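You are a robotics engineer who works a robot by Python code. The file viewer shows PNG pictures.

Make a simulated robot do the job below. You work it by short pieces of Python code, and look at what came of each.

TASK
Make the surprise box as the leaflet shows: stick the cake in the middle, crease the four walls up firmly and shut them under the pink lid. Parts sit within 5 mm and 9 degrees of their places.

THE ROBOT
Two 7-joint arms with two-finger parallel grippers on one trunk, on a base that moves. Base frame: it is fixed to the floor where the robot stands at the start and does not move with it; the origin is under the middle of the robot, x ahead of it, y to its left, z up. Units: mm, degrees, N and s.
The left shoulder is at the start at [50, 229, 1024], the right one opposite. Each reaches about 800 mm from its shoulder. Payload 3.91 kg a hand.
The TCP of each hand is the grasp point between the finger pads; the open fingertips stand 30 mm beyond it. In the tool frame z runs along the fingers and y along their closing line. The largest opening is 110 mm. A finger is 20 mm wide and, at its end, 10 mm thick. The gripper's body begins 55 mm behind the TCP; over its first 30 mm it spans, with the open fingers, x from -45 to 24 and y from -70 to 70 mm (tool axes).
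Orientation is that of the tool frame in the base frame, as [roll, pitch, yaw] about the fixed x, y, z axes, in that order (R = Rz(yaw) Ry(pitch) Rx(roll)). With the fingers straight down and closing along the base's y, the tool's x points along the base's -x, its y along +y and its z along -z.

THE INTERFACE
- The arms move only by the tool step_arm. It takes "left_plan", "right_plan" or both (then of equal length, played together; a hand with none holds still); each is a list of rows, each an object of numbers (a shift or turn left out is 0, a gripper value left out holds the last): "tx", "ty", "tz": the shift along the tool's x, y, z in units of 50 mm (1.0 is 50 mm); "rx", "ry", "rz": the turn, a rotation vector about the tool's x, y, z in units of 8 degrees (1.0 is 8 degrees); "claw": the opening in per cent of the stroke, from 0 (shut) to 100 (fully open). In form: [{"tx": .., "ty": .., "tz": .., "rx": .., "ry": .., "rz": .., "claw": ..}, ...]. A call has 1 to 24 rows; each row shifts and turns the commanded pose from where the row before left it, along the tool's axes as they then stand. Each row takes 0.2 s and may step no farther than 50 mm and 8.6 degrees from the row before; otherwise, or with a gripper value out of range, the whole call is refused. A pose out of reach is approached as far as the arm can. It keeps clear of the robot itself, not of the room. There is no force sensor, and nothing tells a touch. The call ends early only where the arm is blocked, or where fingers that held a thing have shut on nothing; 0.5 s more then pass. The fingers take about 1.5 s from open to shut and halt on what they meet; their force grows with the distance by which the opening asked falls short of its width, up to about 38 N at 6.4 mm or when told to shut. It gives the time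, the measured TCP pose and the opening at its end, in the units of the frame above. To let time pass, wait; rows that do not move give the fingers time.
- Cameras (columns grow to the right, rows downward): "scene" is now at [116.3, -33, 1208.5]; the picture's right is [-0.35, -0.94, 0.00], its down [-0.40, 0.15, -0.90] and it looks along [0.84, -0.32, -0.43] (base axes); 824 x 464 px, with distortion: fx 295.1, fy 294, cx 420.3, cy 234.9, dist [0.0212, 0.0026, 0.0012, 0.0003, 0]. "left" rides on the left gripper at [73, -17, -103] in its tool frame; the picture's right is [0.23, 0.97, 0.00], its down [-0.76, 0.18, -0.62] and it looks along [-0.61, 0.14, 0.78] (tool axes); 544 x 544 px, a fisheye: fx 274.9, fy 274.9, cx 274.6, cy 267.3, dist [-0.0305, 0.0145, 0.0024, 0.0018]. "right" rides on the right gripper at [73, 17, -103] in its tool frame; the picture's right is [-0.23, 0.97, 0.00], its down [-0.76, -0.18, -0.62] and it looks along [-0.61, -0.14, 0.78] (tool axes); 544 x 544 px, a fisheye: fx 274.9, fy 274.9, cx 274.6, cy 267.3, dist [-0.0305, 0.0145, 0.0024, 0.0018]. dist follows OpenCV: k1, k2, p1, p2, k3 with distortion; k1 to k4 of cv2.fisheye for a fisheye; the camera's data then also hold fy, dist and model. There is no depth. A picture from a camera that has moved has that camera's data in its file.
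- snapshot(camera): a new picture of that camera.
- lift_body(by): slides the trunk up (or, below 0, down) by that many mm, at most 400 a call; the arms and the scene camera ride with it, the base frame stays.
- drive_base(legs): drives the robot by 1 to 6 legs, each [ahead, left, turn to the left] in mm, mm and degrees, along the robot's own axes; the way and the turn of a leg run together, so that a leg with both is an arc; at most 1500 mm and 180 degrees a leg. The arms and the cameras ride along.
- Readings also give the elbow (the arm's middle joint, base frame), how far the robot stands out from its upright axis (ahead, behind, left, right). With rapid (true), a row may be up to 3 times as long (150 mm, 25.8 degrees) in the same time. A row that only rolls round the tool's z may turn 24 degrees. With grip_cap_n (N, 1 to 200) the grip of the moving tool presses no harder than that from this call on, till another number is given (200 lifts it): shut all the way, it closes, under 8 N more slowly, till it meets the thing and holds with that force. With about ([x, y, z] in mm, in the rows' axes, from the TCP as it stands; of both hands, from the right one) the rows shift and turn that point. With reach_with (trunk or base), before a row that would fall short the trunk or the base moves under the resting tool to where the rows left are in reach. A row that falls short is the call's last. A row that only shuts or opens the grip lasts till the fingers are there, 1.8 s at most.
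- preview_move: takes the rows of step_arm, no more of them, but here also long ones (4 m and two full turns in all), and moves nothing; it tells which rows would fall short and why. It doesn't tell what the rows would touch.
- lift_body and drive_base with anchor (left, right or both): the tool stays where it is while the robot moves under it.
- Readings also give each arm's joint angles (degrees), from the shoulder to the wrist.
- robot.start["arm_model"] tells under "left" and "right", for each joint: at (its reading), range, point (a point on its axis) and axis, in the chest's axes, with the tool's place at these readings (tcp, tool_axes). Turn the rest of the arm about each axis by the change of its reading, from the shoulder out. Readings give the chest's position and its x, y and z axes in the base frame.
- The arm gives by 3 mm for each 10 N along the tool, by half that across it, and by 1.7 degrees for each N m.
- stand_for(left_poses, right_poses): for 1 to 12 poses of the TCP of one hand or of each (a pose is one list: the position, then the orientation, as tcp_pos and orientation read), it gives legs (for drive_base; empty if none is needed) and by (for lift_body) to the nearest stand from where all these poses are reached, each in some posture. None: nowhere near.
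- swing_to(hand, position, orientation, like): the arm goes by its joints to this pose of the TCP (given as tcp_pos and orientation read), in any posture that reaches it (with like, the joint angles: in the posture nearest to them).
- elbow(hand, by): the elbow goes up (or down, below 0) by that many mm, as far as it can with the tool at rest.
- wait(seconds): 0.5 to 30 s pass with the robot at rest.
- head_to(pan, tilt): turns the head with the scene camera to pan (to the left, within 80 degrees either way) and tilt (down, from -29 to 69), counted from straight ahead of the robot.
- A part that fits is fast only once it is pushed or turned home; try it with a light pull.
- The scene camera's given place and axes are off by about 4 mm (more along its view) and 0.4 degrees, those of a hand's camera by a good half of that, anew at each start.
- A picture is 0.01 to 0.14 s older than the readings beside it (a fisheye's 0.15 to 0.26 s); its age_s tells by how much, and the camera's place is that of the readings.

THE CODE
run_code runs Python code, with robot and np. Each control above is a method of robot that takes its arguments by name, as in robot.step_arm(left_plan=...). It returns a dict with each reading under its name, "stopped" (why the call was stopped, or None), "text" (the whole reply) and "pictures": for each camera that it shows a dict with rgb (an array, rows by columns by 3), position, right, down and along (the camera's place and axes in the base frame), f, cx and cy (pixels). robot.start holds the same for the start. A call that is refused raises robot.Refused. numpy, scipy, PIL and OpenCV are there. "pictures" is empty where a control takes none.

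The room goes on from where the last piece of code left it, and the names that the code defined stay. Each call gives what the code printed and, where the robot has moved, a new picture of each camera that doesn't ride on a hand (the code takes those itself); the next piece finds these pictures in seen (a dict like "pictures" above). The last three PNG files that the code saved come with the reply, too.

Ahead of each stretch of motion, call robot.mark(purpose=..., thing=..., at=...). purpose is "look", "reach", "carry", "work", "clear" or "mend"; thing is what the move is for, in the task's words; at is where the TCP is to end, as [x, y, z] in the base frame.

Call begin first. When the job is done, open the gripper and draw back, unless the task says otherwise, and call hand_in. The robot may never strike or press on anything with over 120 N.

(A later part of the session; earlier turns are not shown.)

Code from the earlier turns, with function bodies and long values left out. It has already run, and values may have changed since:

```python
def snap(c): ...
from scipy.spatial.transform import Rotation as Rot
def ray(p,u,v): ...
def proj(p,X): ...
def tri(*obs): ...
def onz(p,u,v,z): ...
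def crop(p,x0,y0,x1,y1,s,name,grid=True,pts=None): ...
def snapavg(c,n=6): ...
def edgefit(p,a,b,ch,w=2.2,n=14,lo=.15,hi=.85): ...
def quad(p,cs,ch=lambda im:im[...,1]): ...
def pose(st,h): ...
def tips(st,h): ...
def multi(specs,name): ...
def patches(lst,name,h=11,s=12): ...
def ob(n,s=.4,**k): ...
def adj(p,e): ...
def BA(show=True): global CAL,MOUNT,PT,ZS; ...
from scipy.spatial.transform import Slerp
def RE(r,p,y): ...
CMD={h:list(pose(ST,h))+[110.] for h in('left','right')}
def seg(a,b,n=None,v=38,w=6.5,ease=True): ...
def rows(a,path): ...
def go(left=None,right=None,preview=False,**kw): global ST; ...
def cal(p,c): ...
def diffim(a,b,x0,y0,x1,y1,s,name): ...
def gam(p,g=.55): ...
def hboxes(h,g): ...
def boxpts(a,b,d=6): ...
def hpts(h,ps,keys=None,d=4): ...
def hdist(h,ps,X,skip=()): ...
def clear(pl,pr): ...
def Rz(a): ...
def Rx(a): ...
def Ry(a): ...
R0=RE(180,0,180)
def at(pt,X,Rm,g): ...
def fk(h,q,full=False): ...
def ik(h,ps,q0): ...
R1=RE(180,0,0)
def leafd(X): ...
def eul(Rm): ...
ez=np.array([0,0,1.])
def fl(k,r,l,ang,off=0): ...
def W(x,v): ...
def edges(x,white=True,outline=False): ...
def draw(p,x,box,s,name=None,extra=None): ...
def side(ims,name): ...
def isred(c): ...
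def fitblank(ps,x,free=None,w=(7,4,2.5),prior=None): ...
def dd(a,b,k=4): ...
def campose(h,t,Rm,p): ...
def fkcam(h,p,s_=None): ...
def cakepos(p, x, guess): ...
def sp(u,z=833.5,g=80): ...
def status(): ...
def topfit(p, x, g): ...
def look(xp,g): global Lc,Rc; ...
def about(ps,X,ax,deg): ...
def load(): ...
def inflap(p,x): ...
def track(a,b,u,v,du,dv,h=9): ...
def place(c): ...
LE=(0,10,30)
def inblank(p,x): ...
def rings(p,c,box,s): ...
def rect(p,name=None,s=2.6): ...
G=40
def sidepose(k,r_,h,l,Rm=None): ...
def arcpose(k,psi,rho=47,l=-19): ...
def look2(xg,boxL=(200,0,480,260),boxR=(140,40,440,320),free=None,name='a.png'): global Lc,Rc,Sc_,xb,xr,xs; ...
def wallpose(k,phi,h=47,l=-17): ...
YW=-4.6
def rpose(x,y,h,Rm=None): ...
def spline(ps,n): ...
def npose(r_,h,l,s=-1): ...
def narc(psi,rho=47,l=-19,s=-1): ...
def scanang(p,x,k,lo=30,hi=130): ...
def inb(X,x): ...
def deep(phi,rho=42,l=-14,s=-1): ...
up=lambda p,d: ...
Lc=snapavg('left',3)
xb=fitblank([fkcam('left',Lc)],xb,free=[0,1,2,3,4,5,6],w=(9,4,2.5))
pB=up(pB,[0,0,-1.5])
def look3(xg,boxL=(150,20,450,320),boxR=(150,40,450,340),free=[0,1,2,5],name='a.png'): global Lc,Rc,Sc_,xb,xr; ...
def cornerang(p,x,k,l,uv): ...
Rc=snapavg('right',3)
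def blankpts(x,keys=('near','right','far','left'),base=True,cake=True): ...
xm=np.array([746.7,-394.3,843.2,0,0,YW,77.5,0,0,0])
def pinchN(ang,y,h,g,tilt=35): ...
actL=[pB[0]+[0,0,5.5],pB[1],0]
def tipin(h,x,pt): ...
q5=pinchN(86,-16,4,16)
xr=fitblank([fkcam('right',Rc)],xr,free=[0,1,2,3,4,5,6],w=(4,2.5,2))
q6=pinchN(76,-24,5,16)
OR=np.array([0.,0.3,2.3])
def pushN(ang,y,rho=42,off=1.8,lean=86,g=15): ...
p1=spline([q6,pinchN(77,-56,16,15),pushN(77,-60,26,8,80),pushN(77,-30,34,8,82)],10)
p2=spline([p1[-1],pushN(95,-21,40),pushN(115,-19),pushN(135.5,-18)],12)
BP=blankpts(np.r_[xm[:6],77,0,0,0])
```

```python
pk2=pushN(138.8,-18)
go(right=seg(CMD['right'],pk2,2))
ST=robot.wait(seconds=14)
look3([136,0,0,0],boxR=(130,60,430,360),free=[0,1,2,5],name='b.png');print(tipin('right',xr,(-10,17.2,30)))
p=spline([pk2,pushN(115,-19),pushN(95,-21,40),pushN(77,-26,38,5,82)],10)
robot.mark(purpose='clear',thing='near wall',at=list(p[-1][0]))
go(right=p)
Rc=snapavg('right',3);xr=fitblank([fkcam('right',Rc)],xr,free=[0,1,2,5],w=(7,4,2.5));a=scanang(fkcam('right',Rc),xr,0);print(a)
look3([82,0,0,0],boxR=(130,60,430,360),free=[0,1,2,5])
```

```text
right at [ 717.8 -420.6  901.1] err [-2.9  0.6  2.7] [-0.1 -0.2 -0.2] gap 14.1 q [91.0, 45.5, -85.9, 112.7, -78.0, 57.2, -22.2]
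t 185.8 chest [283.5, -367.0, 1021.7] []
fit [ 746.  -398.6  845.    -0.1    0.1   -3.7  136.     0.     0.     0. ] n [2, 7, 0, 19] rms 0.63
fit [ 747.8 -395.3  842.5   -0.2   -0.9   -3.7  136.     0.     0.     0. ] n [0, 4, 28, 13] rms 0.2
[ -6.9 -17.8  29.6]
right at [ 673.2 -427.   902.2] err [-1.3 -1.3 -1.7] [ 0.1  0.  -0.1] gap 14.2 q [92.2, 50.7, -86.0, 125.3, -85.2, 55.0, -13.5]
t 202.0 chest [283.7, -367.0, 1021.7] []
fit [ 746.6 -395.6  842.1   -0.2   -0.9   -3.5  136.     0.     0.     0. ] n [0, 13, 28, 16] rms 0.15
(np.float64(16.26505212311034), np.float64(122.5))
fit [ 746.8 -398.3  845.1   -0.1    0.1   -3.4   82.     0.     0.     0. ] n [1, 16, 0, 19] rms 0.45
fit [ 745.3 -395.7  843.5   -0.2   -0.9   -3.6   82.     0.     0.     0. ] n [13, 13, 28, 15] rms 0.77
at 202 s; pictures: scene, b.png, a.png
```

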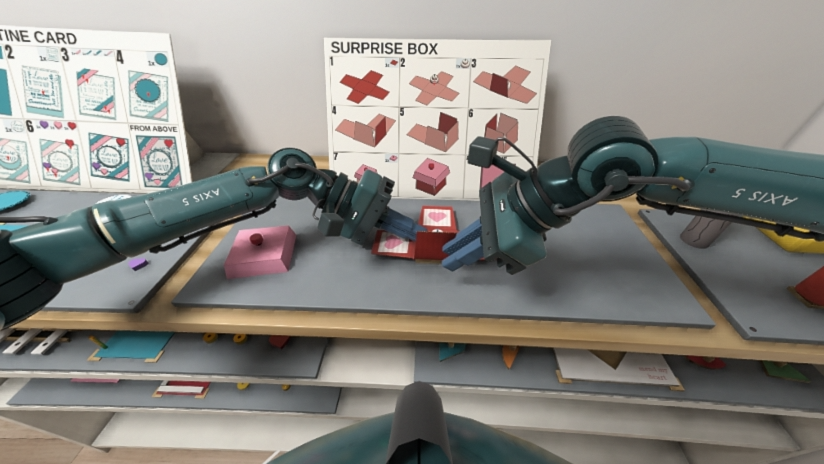

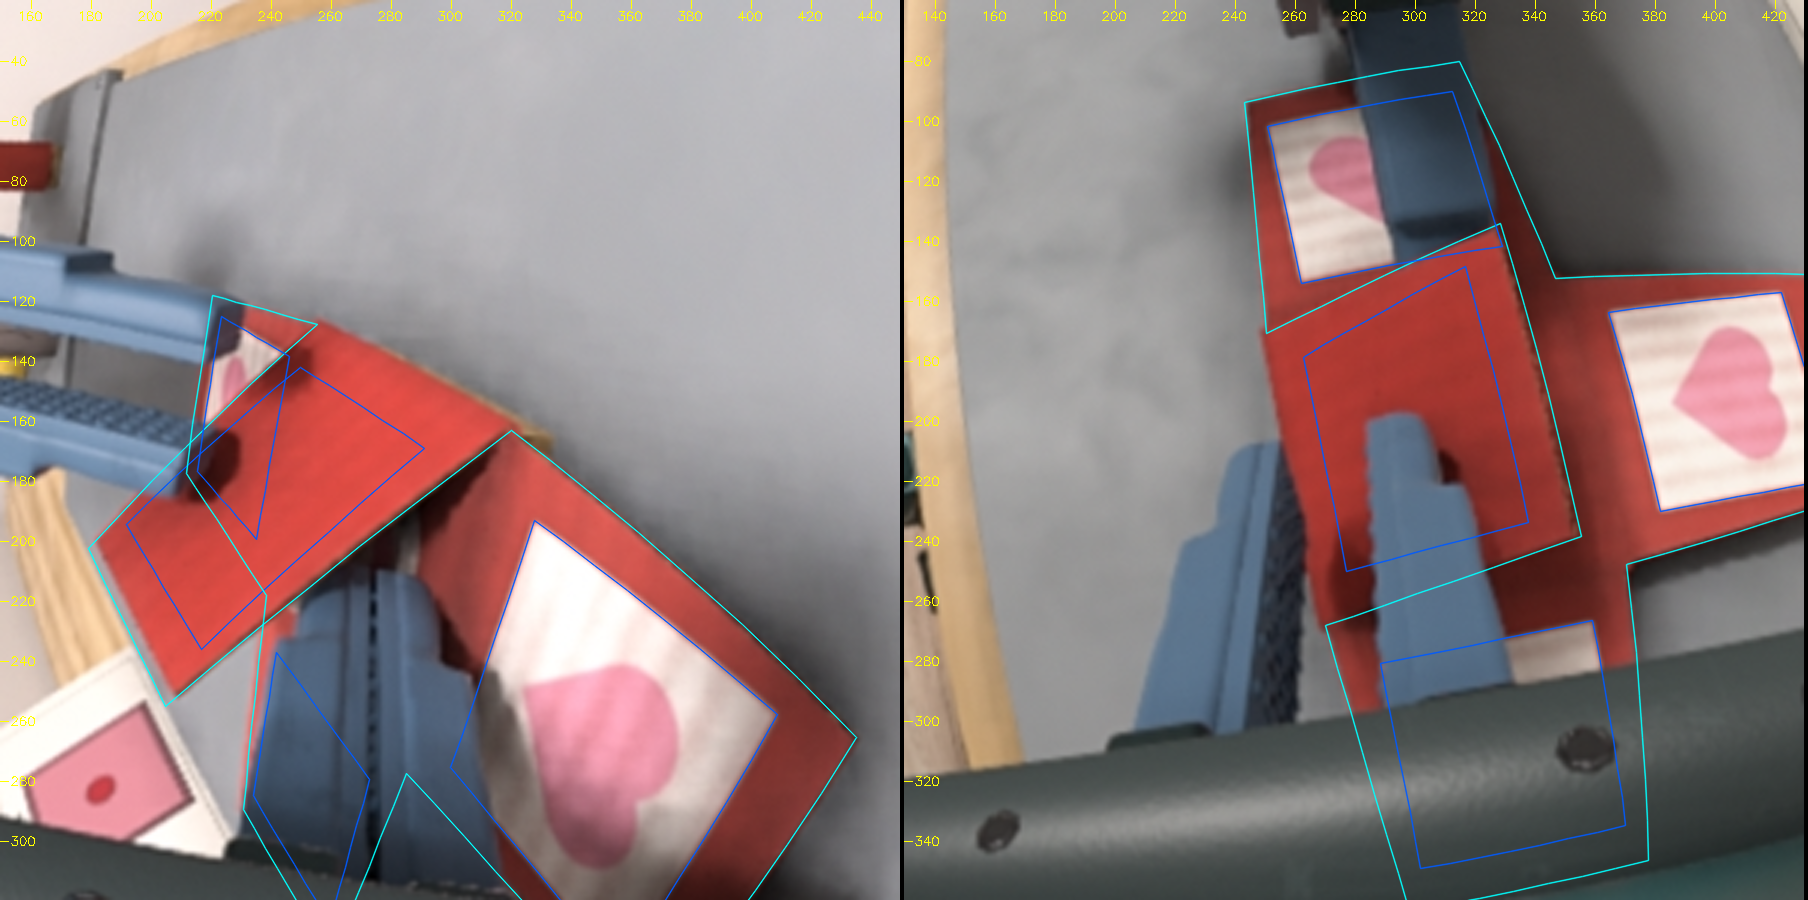

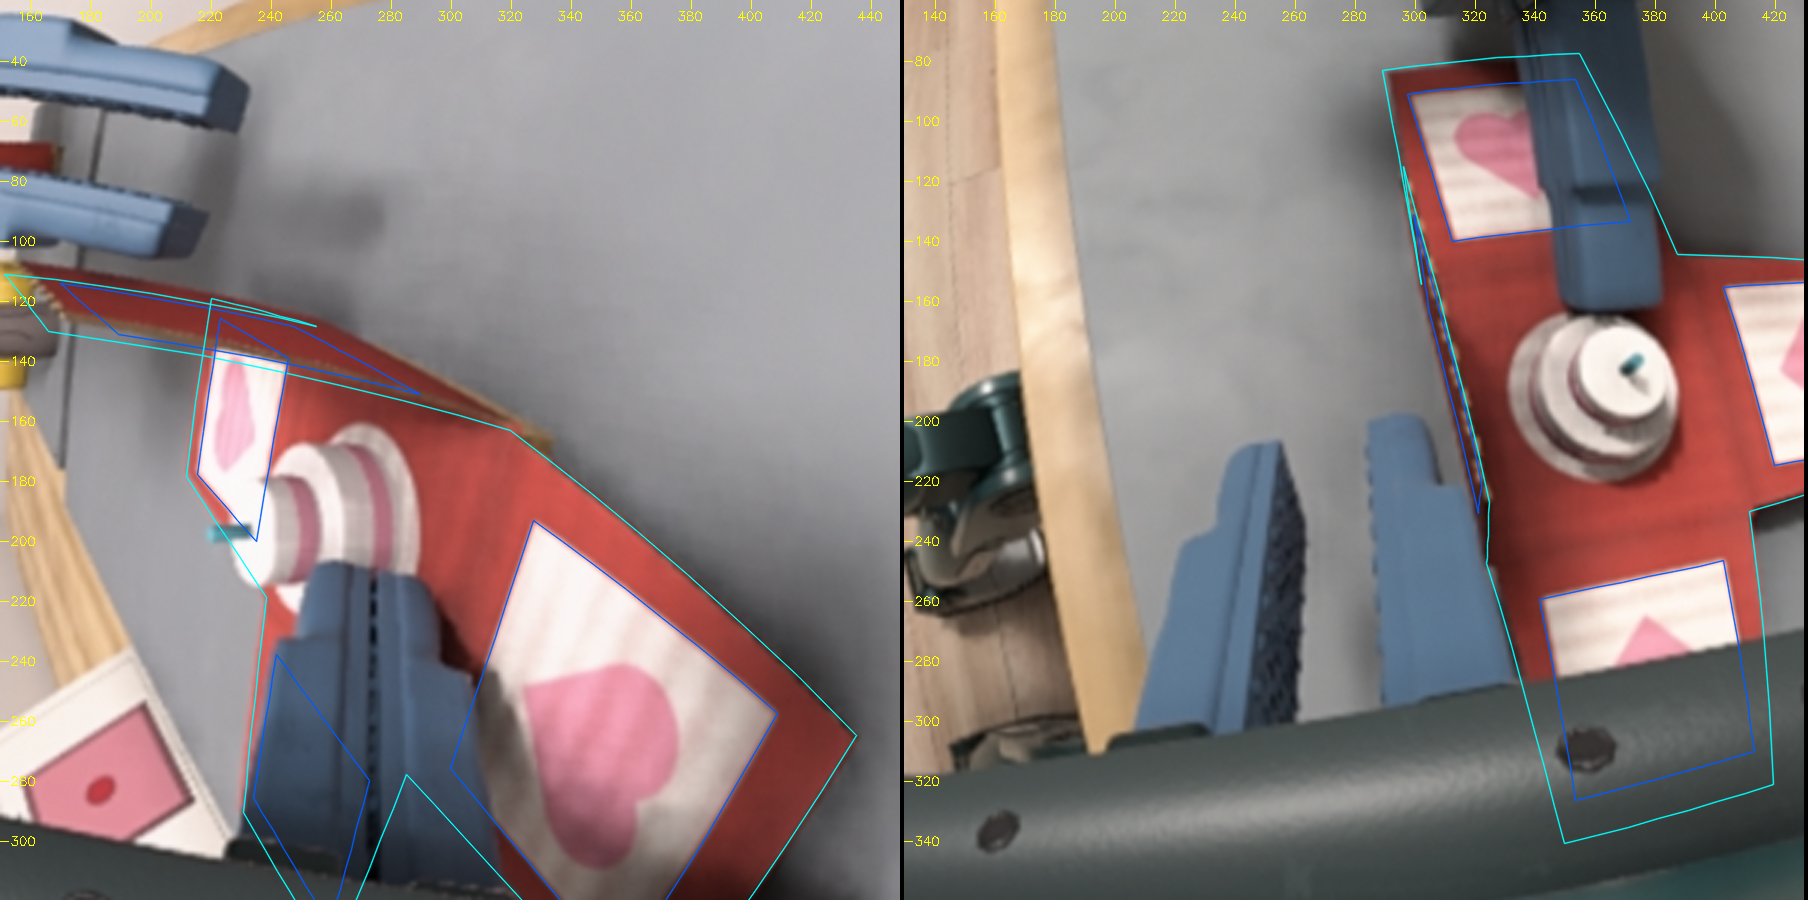

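```python
def fitb(p,x,free,use,w=(5,4,2.5),prior=None):
    global edges
    e0=edges
    def e1(x_,*a,**k):
        E=e0(x_,*a,**k)
        return [e if (j//4 in use) else (e[0],e[1],e[2]+[0,0,5000.],e[3]+[0,0,5000.]) for j,e in enumerate(E)]
    edges=e1
    try: return fitblank([p],x,free=free,w=w,prior=prior)
    finally: edges=e0
xr=fitb(fkcam('right',Rc),xr,[0,1,2,3,4,5],(1,2,3));xb=fitb(fkcam('left',Lc),xb,[0,1,2,3,4,5],(1,3))
print([tipin('right',xr,p) for p in((-10,17.1,30),(10,17.1,30),(10,22.1,2),(10,22.1,-5))])
print(cornerang(fkcam('right',Rc),xr,'near',29,(324,225)),cornerang(fkcam('right',Rc),xr,'near',-29,(296,117)))
multi([(Lc,130,60,300,180,5),(Rc,270,100,370,270,5)],'a.png')
```

```text
fit [ 746.5 -395.6  842.4   -0.4   -0.8   -3.6   82.     0.     0.     0. ] n [0, 13, 28, 15] rms 0.13
fit [ 746.8 -398.5  845.    -0.2    0.    -3.5   82.     0.     0.     0. ] n [0, 16, 0, 19] rms 0.5
[array([-49.5, -25.1,  36.1]), array([-50.7,  -9.4,  48.5]), array([-48.9, -26.9,  70.8]), array([-49.7, -31.2,  76.3])]
(np.float64(81.25), np.float64(1.0)) (np.float64(81.0), np.float64(1.5))
at 202 s; pictures: a.png
```

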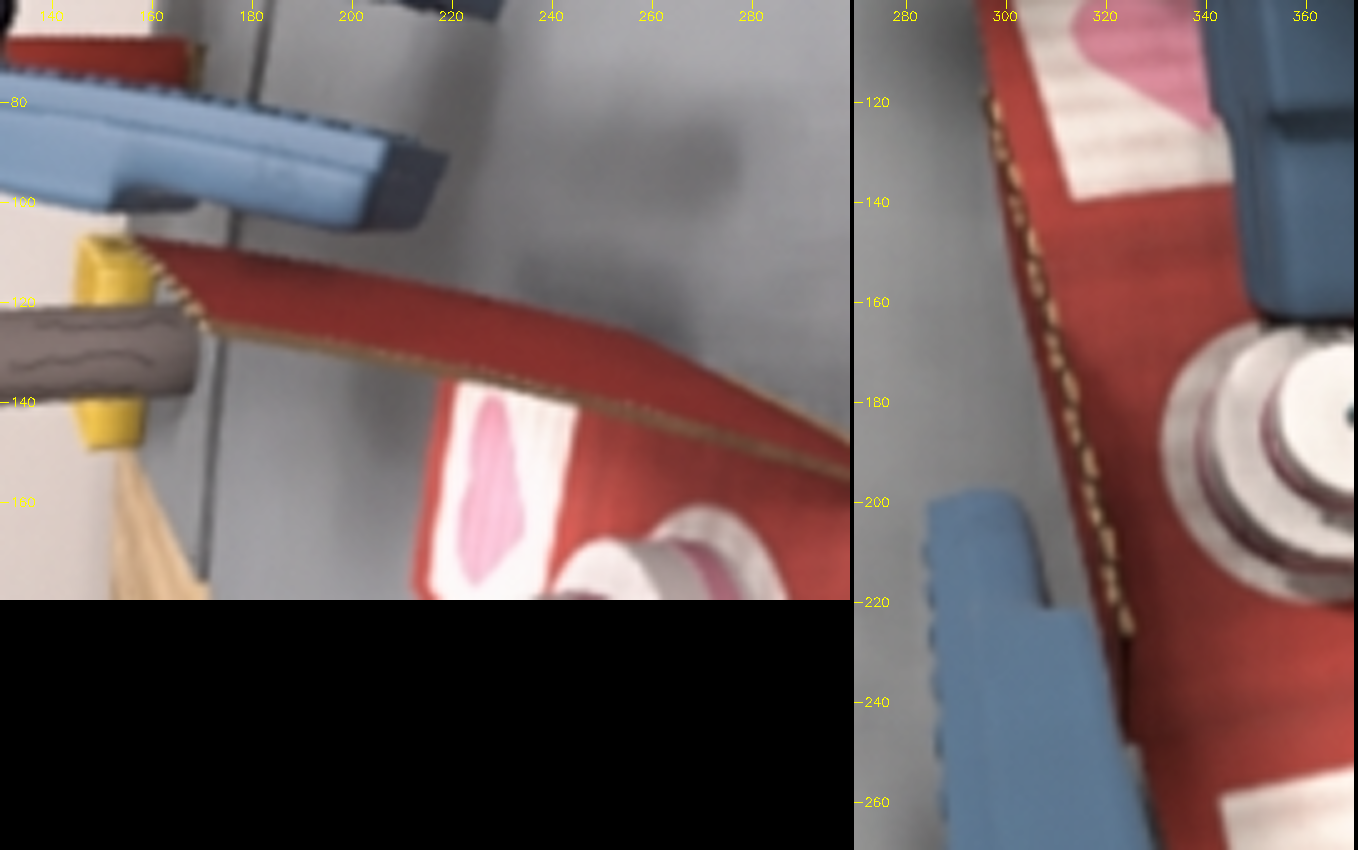

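```python
pl=fkcam('left',Lc)
print('block corner',inb(onz(pl,334,166.5,xb[2]-13.5),xb).round(1),'LE',tipin('left',xb,LE))
YW=-3.6;bx,by=Rz(YW)@[1,0,0],Rz(YW)@[0,1,0];RF2=Rz(YW)@Rx(52)@R1
xm=np.array([747.5,-394.9,843.0,0,0,YW,82,0,0,0])
le=tipin('left',xb,LE);d=np.array([-20.5,23,0])-le;d[2]=0
pC=at(LE,pB[0]+pB[1]@np.array(LE)+Rz(YW)@d,Rz(YW)@Rx(-60)@R0,0)
actC=up(pC,[-1.5,0,6]);print(hdist('left',actC,blankpts(xb,keys=('near',),base=False)),hdist('left',actC,blankpts(np.r_[xb[:6],82,138,138,0],keys=('right','far'),base=False,cake=False)))
ORF=np.array([-0.5,-1.5,1.7])
def rp(x,y,h,pt=(0,G/2,30)): return at(pt,W(xm,[x,y,h])-ORF,RF2,G)
c=CMD['right'];e=rp(-3,-111,-1)
sl=Slerp([0,1],Rot.from_matrix([c[1],e[1]]))
m1=[c[0]+np.array([-2,-38,3.]),sl(.25).as_matrix(),20];m2=[e[0]+np.array([-12,0,22.]),sl(.8).as_matrix(),38]
pth=spline([c,m1,m2,e],16)
BP=blankpts(xm);print([hdist('right',up(p,ORF),BP)[0] for p in pth],[hpts('right',p)[:,2].min().round() for p in pth])
pl_=seg(pB,up(pB,[0,0.5,10]),2)+spline([up(pB,[0,.5,10]),up(pB,[-17,1.5,12]),up(pC,[0,0,10]),pC],8)
BL=blankpts(xb,keys=('near',),base=False);print([hdist('left',up(p,[-1.5,0,2]),BL)[0] for p in pl_])
go(left=pl_,right=pth,preview=True);
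```

```text
block corner [-32.9  31.2 -13.4] LE [ 7.8 26.9 -0.1]
(2.2, 'tip-') (7.3, 'fin-')
[7.6, 7.5, 8.1, 15.5, 24.4, 33.0, 33.3, 27.6, 23.3, 22.9, 22.5, 20.5, 16.9, 12.7, 8.7, 7.0] [np.float64(874.0), np.float64(875.0), np.float64(876.0), np.float64(875.0), np.float64(874.0), np.float64(872.0), np.float64(869.0), np.float64(866.0), np.float64(863.0), np.float64(860.0), np.float64(856.0), np.float64(853.0), np.float64(848.0), np.float64(843.0), np.float64(837.0), np.float64(832.0)]
[3.0, 5.8, 6.4, 6.7, 6.6, 5.8, 5.0, 4.2, 2.4, 0.4]
every row is in reach
at 202 s; pictures: scene
```

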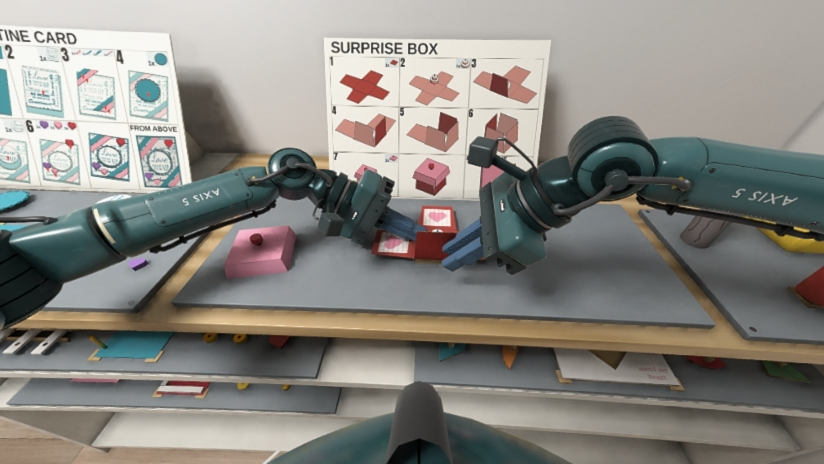

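```python
d=np.array([-22,22.3,0])-le;d[2]=0
pC=at(LE,pB[0]+pB[1]@np.array(LE)+Rz(YW)@d,Rz(YW)@Rx(-60)@R0,0)
pl_=seg(pB,up(pB,[0,0.5,10]),2)+spline([up(pB,[0,.5,10]),up(pB,[-17,1.5,12]),up(pC,[0,0,11]),pC],10)
robot.mark(purpose='reach',thing='right wall',at=list(pth[-1][0]))
go(left=pl_,right=pth)
look3([82,0,0,0],boxL=(150,40,450,340),boxR=(130,40,430,340),free=[0,1,2,3,4,5,7])
print('LE',tipin('left',xb,LE),'R tip',tipin('right',xr,(0,G/2,30)));status()
```

```text
left at [ 725.6 -353.9  868.2] err [-2.8 -0.2  6. ] [-0.5 -0.4  0.1] gap 0.0 q [74.2, 43.4, -81.1, 103.7, -57.6, 44.2, -143.3]
right at [ 735.6 -518.   874.7] err [-1.7 -2.7  0.2] [-0.2 -0.1 -0.2] gap 38.0 q [83.7, 61.4, -87.9, 105.6, -52.0, 52.6, 32.1]
t 205.7 chest [283.8, -365.7, 1024.0] []
fit [ 747.5 -398.7  842.8   -1.9   -1.2   -5.    82.    -0.9    0.     0. ] n [4, 8, 0, 6] rms 0.51
fit [ 747.  -392.5  842.3   -0.4   -0.5   -4.    82.    -0.6    0.     0. ] n [7, 28, 24, 8] rms 0.31
LE [-25.4  22.5   3.1] R tip [  -2.7 -111.9   -2.3]
left fk [-3.1  0.9  5.9] rd [-2.8 -0.2  6. ] [-0.5 -0.4  0.1]
right fk [-1.6  0.1  0.5] rd [-1.7 -2.7  0.2] [-0.2 -0.1 -0.2]
[284.7, -364.7, -0.4] [283.8, -365.7, 1024.0] [-0.0006, 0.0, 1.0]
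at 206 s; pictures: scene, a.png
```

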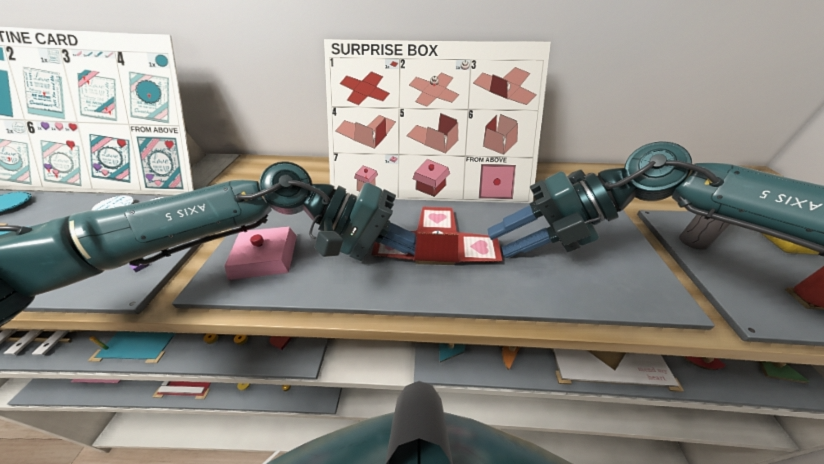

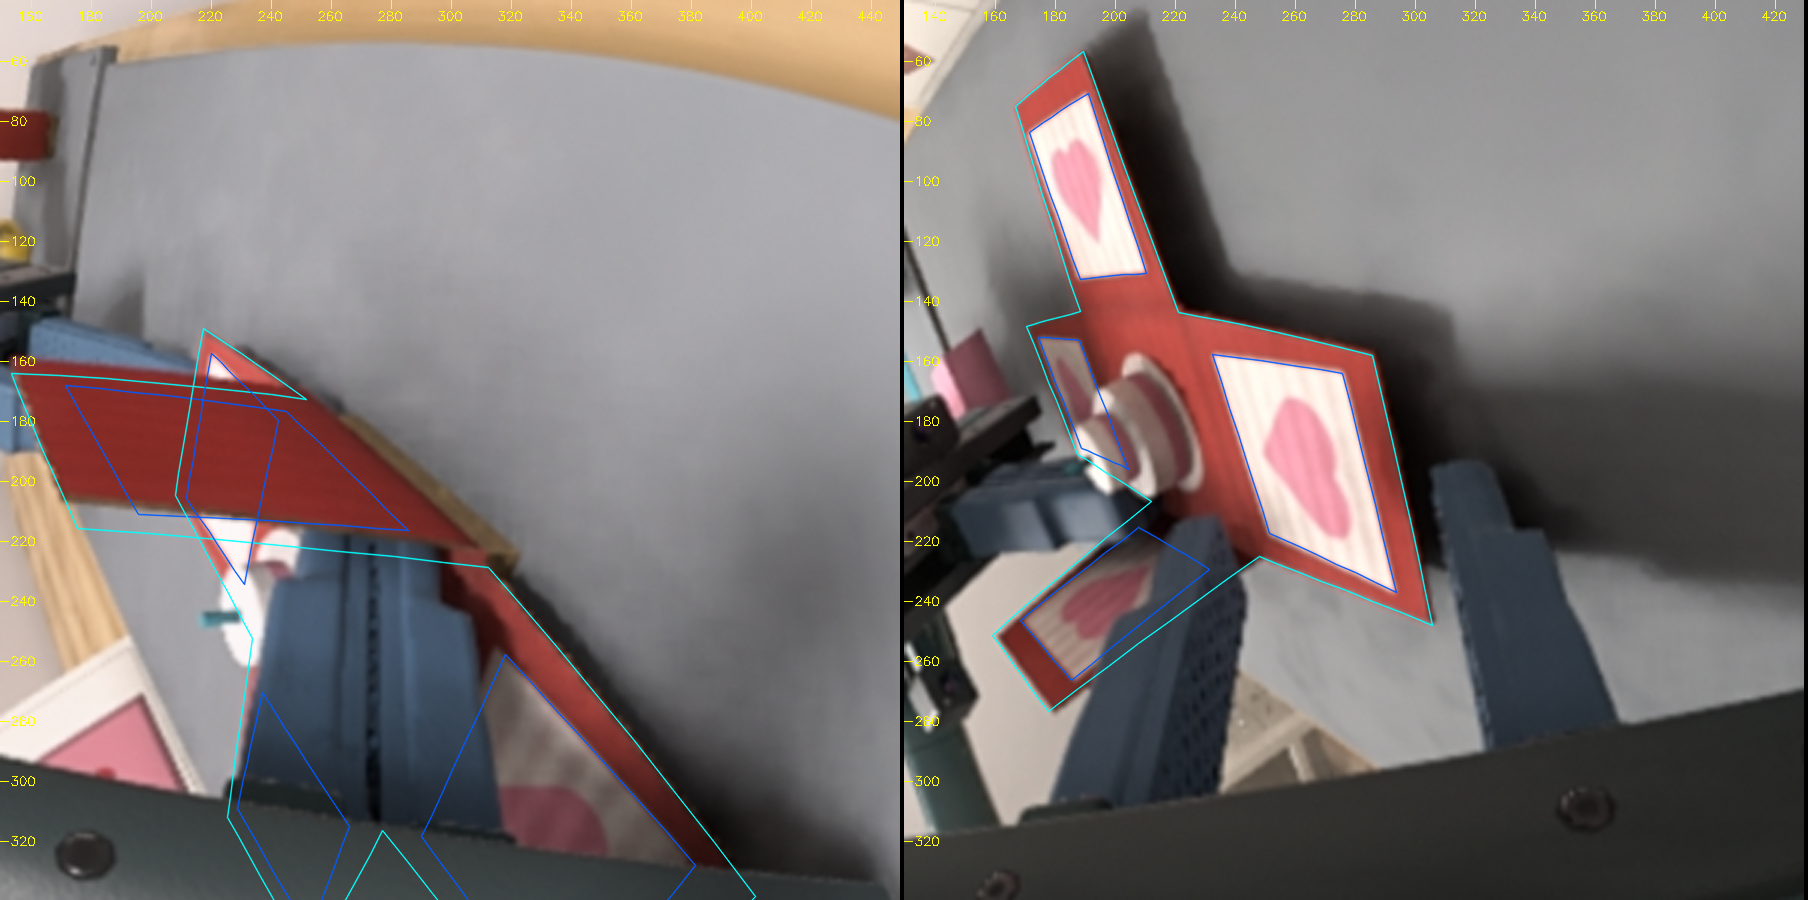

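```python
G=38;CMD['right'][2]=40
ORF=ORF+Rz(YW)@[0.3,-1.3,-1.3]
def rp(x,y,h,pt=None): return at((0,G/2,30) if pt is None else pt,W(xm,[x,y,h])-ORF,RF2,40)
def rarc(th,rho,off=1.7,x=-5,pt=None):
    a=np.radians(th);return rp(x,-35-rho*np.cos(a)-off*np.sin(a),rho*np.sin(a)-off*np.cos(a),pt)
p=[rp(-3,-110,-3.8),rp(-3,-107,-4.8),rp(-3,-103.5,-4.8),rp(-3,-100.8,-4.3),rp(-3,-99.3,0),rp(-3,-97.8,5)]
robot.mark(purpose='work',thing='right wall',at=list(rarc(136,33,pt=(0,G/2+10,30))[0]))
go(right=p)
look3([82,8,0,0],boxL=(150,40,450,340),boxR=(130,40,430,340),free=[0,1,2,3,4,5,7])
print('R tip',tipin('right',xr,(0,G/2,30)));status()
```

```text
right at [ 735.5 -501.2  882.1] err [-2.4  0.2  1.1] [-0.2 -0.2 -0.2] gap 40.8 q [86.5, 59.8, -90.0, 106.5, -52.3, 50.9, 34.6]
t 207.3 chest [285.3, -367.5, 1023.2] []
fit [ 749.6 -399.8  843.4   -2.    -1.4   -5.1   82.     8.3    0.     0. ] n [2, 8, 0, 6] rms 0.44
fit [ 747.8 -394.3  842.9   -0.1   -0.7   -3.6   82.     8.4    0.     0. ] n [10, 28, 26, 11] rms 0.38
R tip [ -3.9 -96.7   5.4]
left fk [-1.1 -0.9  6.5] rd [-2.7 -0.1  6. ] [-0.5 -0.4  0.1]
right fk [-0.9 -0.9  0.9] rd [-2.4  0.2  1.1] [-0.2 -0.2 -0.2]
[284.7, -364.7, -0.4] [285.3, -367.5, 1023.2] [-0.0006, 0.0, 1.0]
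at 207 s; pictures: scene, a.png
```

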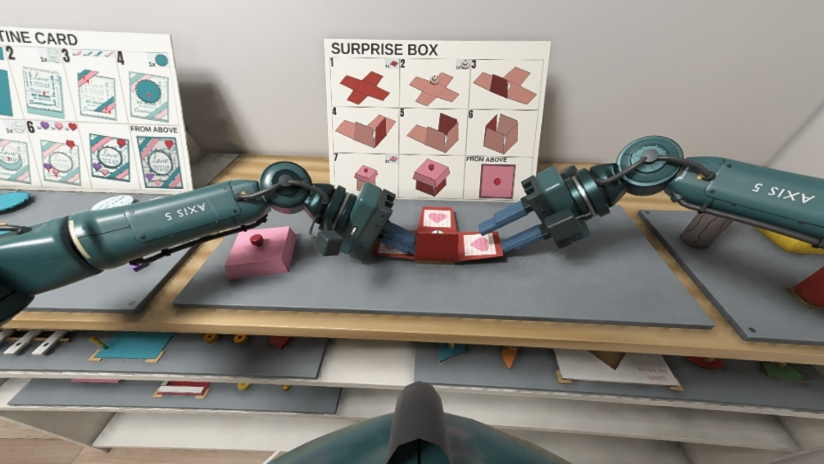

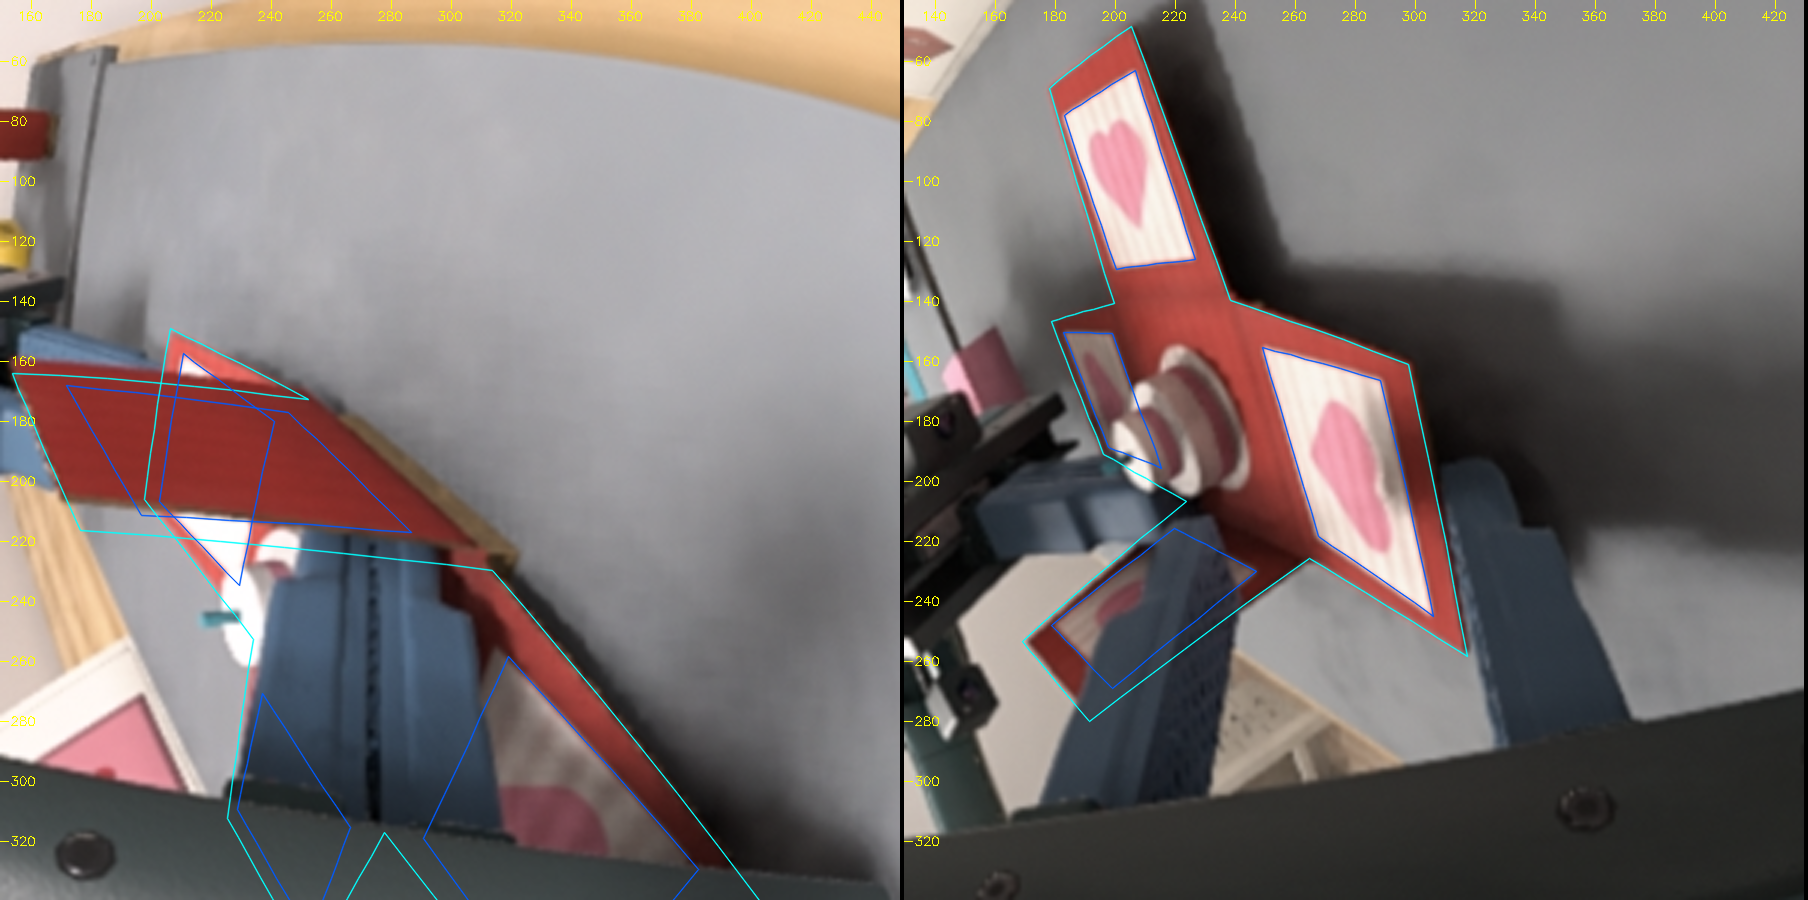

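```python
G=40.8;ORF=ORF+Rz(YW)@[-.5,1.0,.5]
low=(0,G/2+10,30)
p=spline([CMD['right'],rp(-3.5,-93.2,13.5),rp(-4,-82.2,22.5),rarc(45,48),rarc(67,46),rarc(90,45),rarc(113,44),rarc(133,34,pt=low)],18)
go(right=p)
def lookR(xg,free=[0,1,2,5],use=(0,1,2,3),boxR=(130,40,430,340),boxL=(130,60,430,360),name='a.png'):
    global Lc,Rc,xr
    Lc=snapavg('left',3);Rc=snapavg('right',3);xr[6:]=xg;xb[6:]=xg
    xr=fitb(fkcam('right',Rc),xr,free,use,w=(7,4,2.5),prior=[.15]*6+[.02]*4)
    side([draw(fkcam('left',Lc),xb,boxL,3),draw(fkcam('right',Rc),xr,boxR,3)],name)
xb[:6]=[747.3,-399,845,-.1,0,-3.6]
lookR([82,133,0,0],use=(0,2,3));print('R tip',tipin('right',xr,(0,G/2,30)),tipin('right',xr,low),inb(p[-1][0]+ORF+RF2@low,xm).round(1));status()
```

```text
right at [ 741.  -411.5  911.7] err [-1.1 -0.8  1.1] [-0.2 -0.1 -0.2] gap 40.7 q [91.5, 46.5, -90.9, 105.7, -58.7, 45.6, 50.0]
t 211.2 chest [285.1, -367.7, 1023.3] []
fit [ 748.  -393.6  840.8   -0.1   -0.7   -3.4   82.   133.     0.     0. ] n [8, 0, 28, 11] rms 0.22
R tip [-3.4 -8.9 36.3] [ -3.5 -15.1  28.4] [ -5.  -13.1  26. ]
left fk [-1.5 -1.2  6. ] rd [-2.6 -0.2  6.1] [-0.4 -0.4  0.1]
right fk [ 0.7 -2.4  1.1] rd [-1.1 -0.8  1.1] [-0.2 -0.1 -0.2]
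[284.7, -364.8, -0.4] [285.1, -367.7, 1023.3] [-0.0008, -0.0001, 1.0]
at 211 s; pictures: scene, a.png
```

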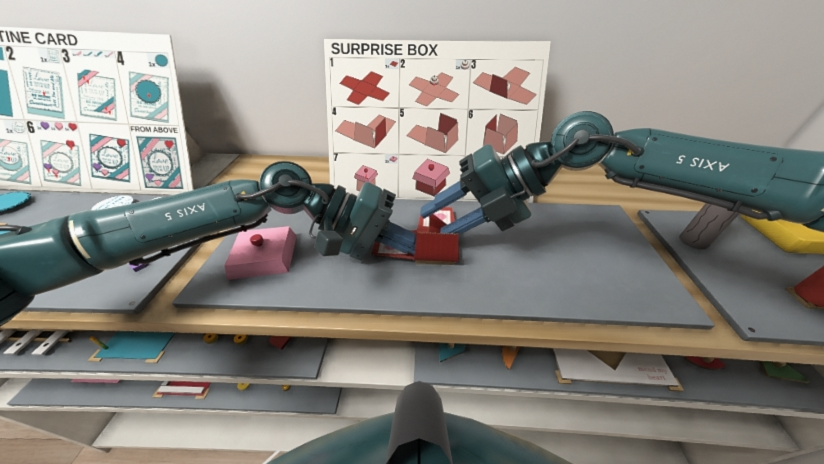

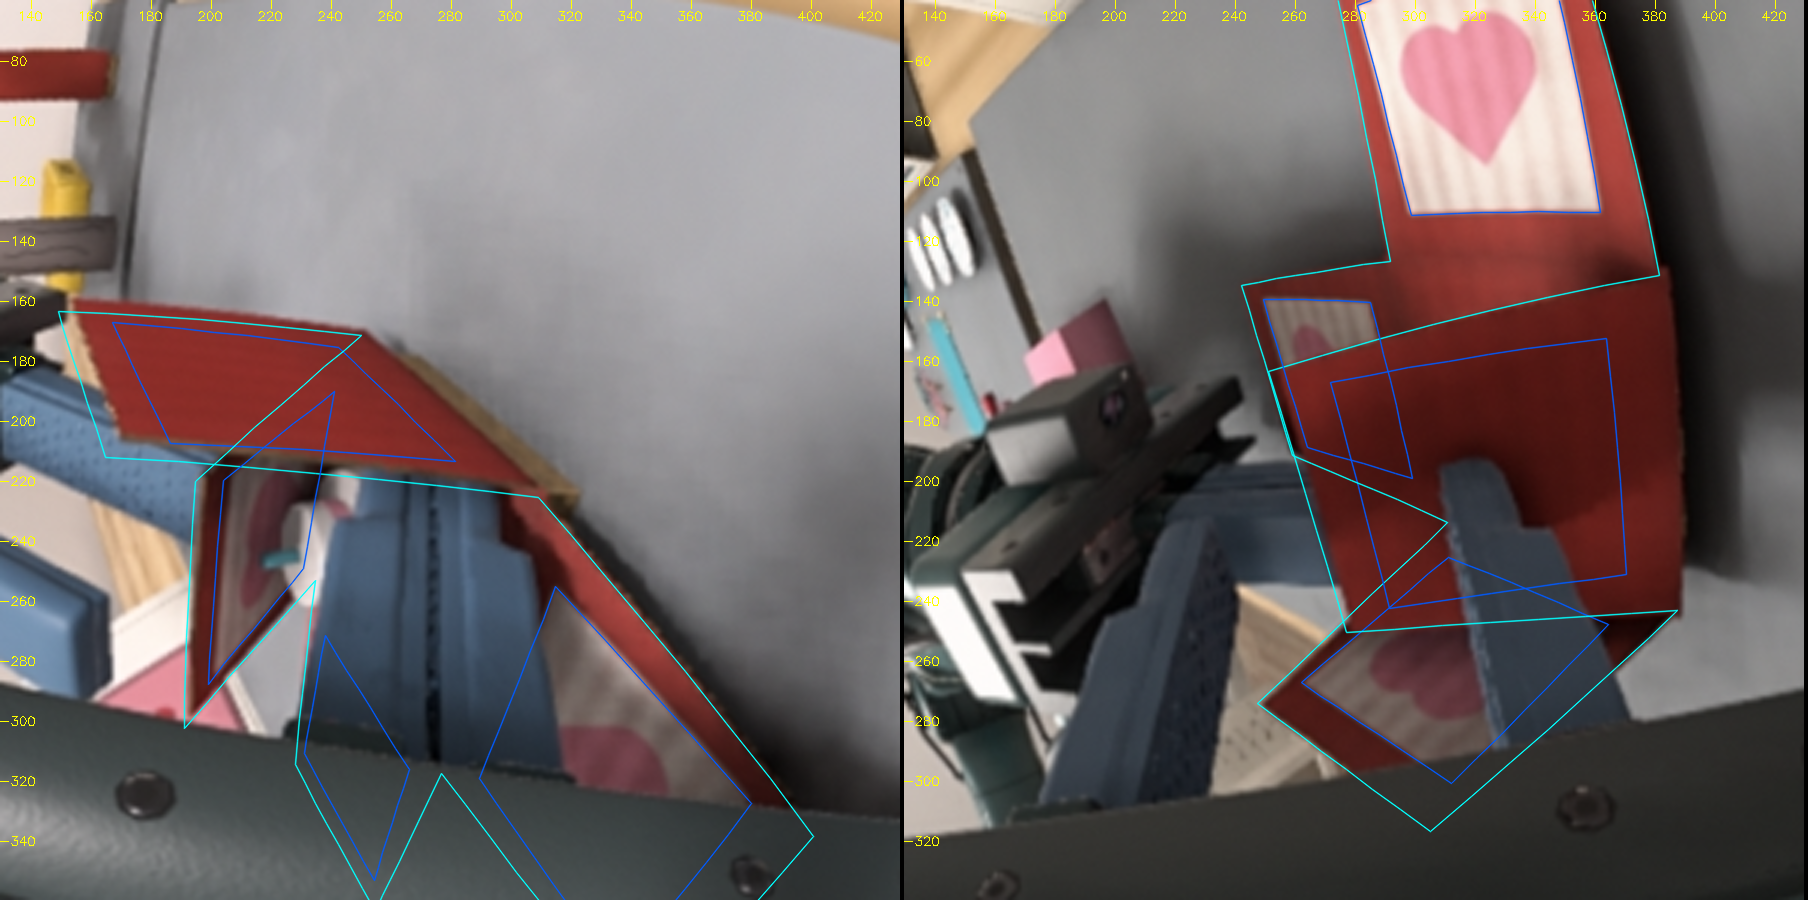

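```python
pkR=up(CMD['right'],(by*.7-ez*.7)*2.8)
go(right=seg(CMD['right'],pkR,2))
lookR([82,137,0,0],use=(0,2,3),name='b.png');print('R tip',tipin('right',xr,low));status()
ST=robot.wait(seconds=14)
lookR([82,137,0,0],use=(0,2,3));print('R tip',tipin('right',xr,low))
```

```text
right at [ 742.  -411.6  910.6] err [-0.2 -2.8  2. ] [-0.4 -0.3 -0.1] gap 40.8 q [91.6, 46.2, -91.0, 105.5, -59.0, 45.7, 50.3]
t 211.8 chest [284.9, -367.9, 1023.3] []
fit [ 748.4 -394.9  842.    -0.1   -0.7   -3.3   82.   137.     0.     0. ] n [8, 0, 28, 11] rms 0.21
R tip [ -3.5 -13.3  26.8]
left fk [-1.5 -1.2  6. ] rd [-2.5 -0.   6.1] [-0.3 -0.4  0.1]
right fk [ 1.2 -3.7  2.6] rd [-0.2 -2.8  2. ] [-0.4 -0.3 -0.1]
[284.7, -364.8, -0.4] [284.9, -367.9, 1023.3] [-0.0011, -0.0004, 1.0]
fit [ 748.3 -393.2  842.7   -0.1   -0.7   -2.6   82.   137.     0.     0. ] n [8, 0, 28, 11] rms 0.28
R tip [ -3.5 -13.3  26.6]
at 226 s; pictures: scene, b.png, a.png
```

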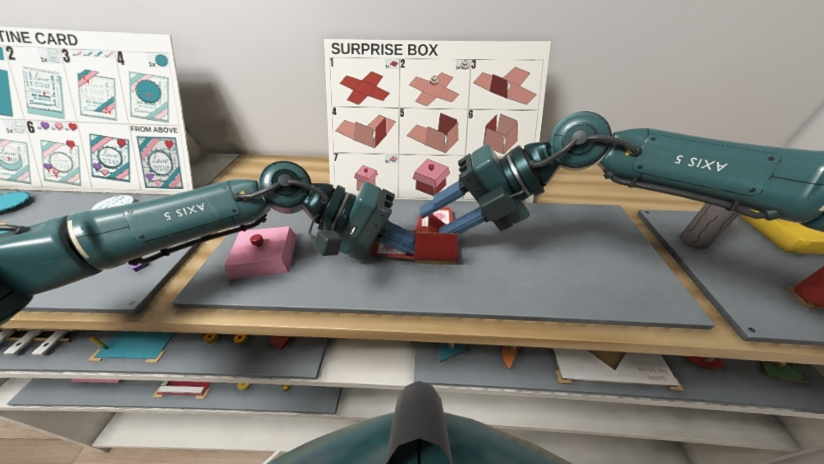

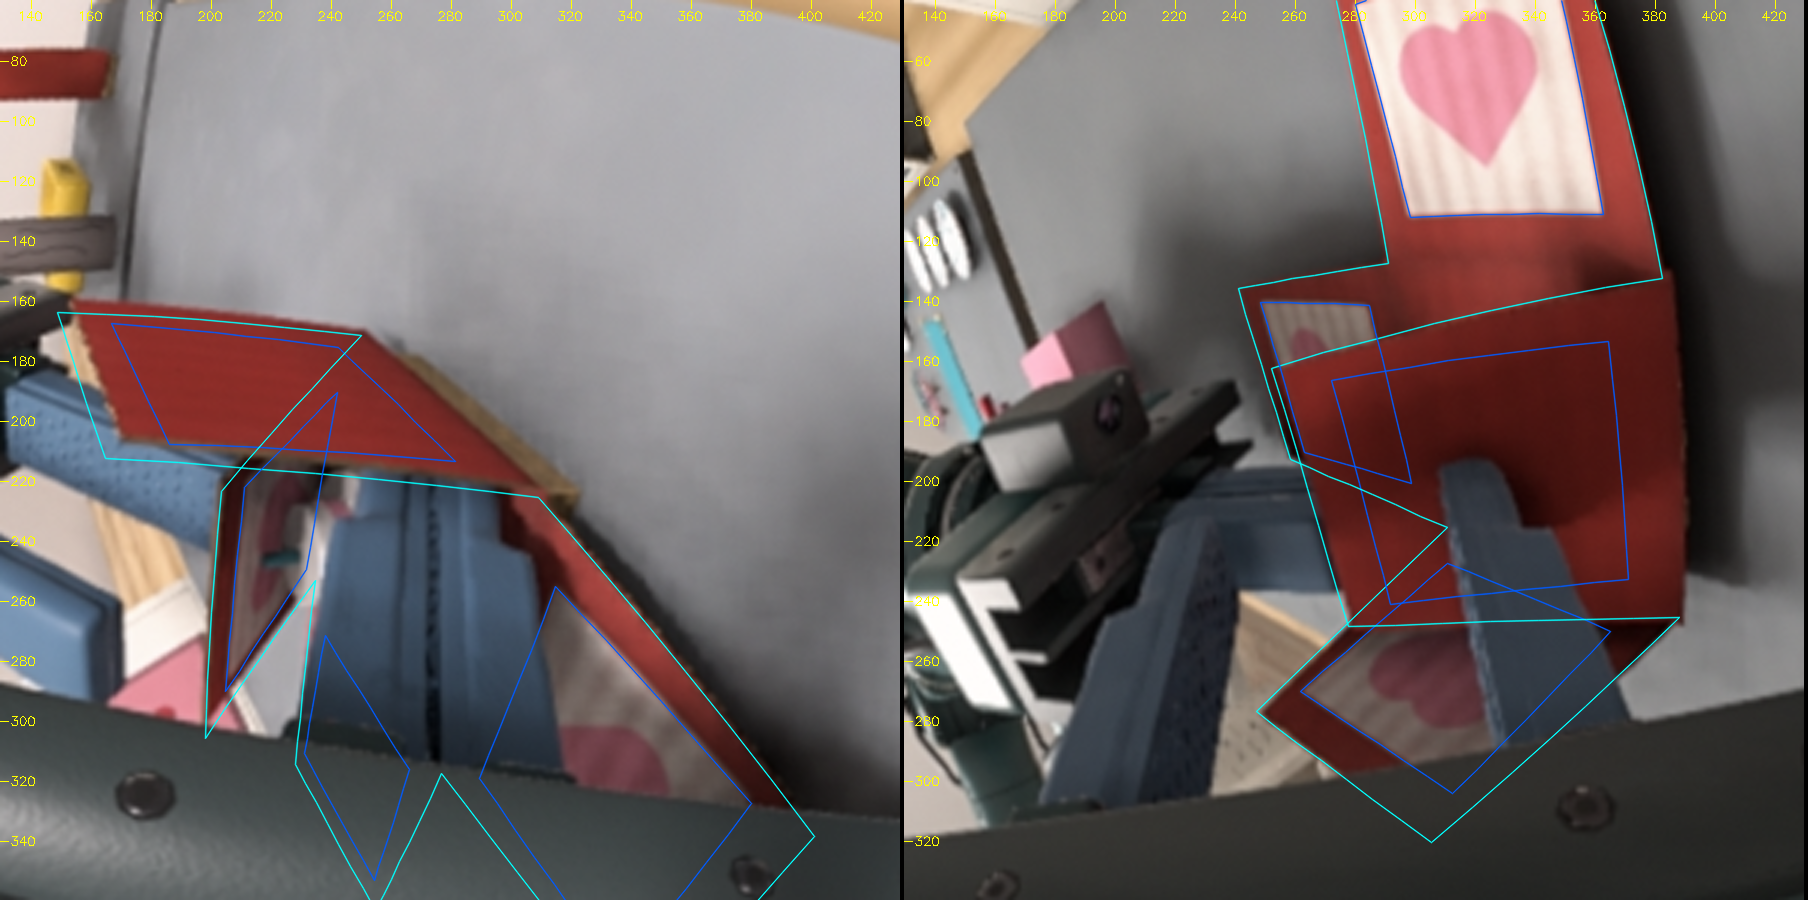

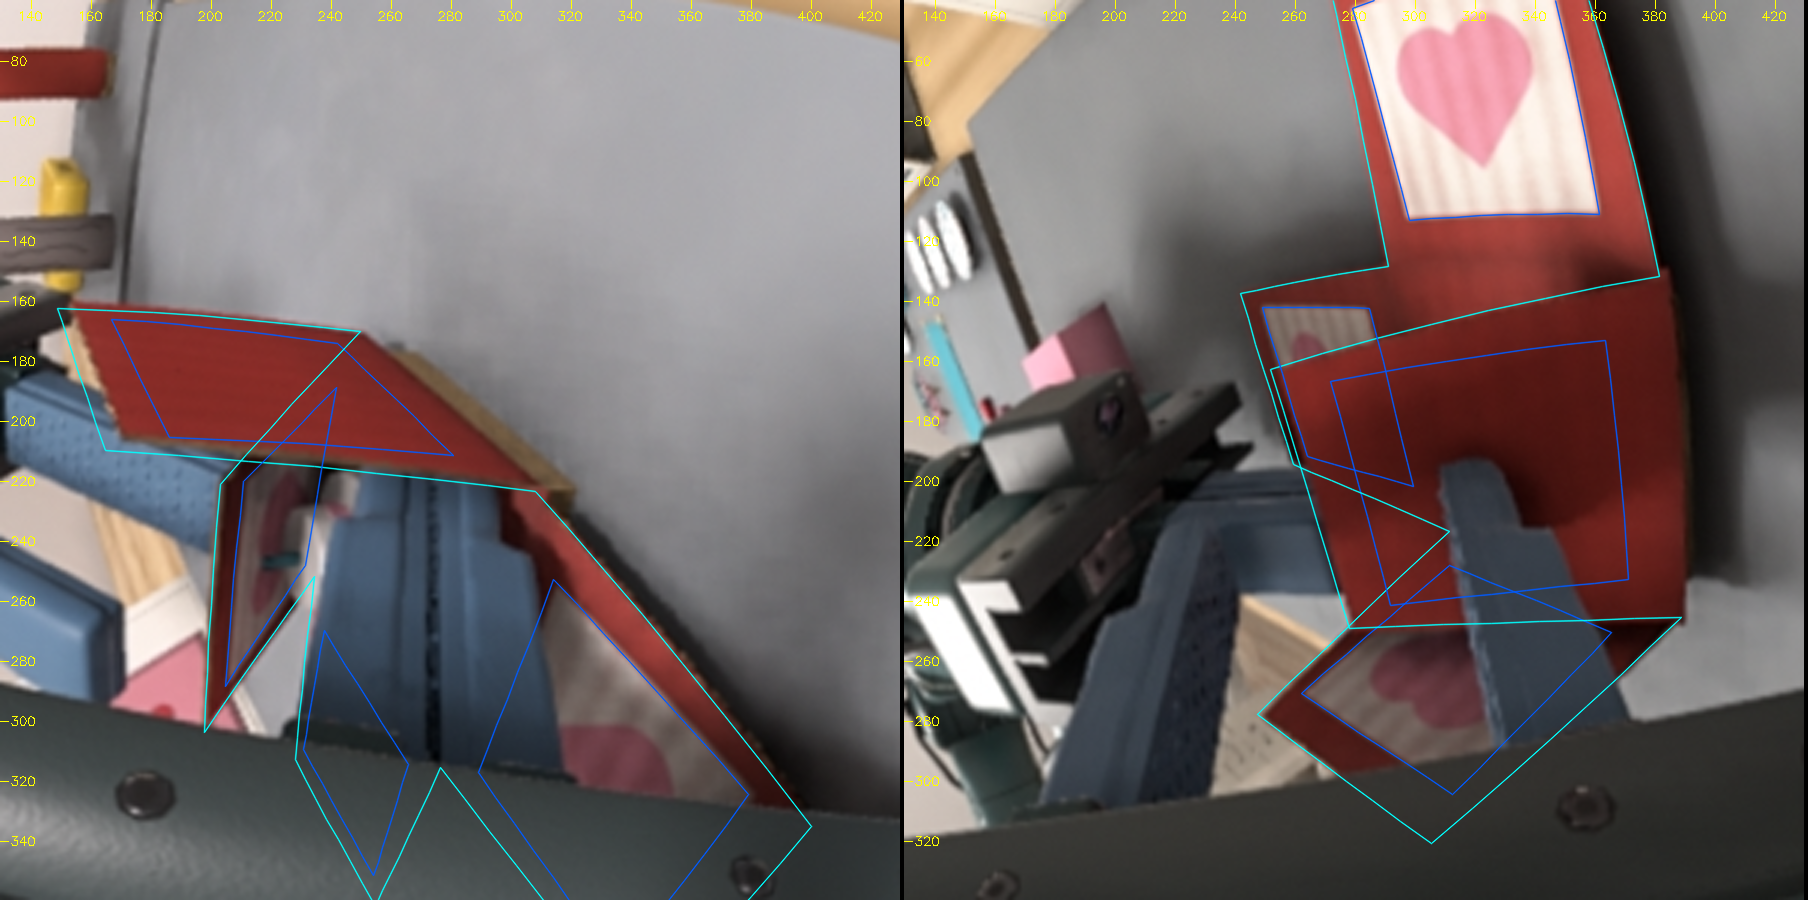

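```python
p=spline([pkR,rarc(113,44),rarc(90,45),rarc(72,47,x=0),rp(14,-62,44)],11)
robot.mark(purpose='clear',thing='right wall',at=list(p[-1][0]))
go(right=p)
lookR([82,82,0,0],use=(0,2,3));print('R tip',tipin('right',xr,(0,G/2,30)));status()
```

```text
right at [ 755.6 -468.1  922.2] err [-2.  -1.2  1.6] [-0.1 -0.1 -0.2] gap 40.8 q [90.2, 52.9, -88.2, 102.4, -52.9, 52.5, 40.6]
t 228.3 chest [285.1, -366.2, 1026.9] []
fit [ 748.8 -393.2  842.2   -0.1   -0.7   -2.7   82.    82.     0.     0. ] n [11, 0, 28, 21] rms 0.44
R tip [ 12.4 -63.4  44.3]
left fk [-1.1  1.   5.7] rd [-1.8 -0.6  6.2] [-0.5 -0.4  0.1]
right fk [-0.8 -1.   0.7] rd [-2.  -1.2  1.6] [-0.1 -0.1 -0.2]
[284.7, -364.7, -0.4] [285.1, -366.2, 1026.9] [-0.0005, 0.0001, 1.0]
at 228 s; pictures: scene, a.png
```

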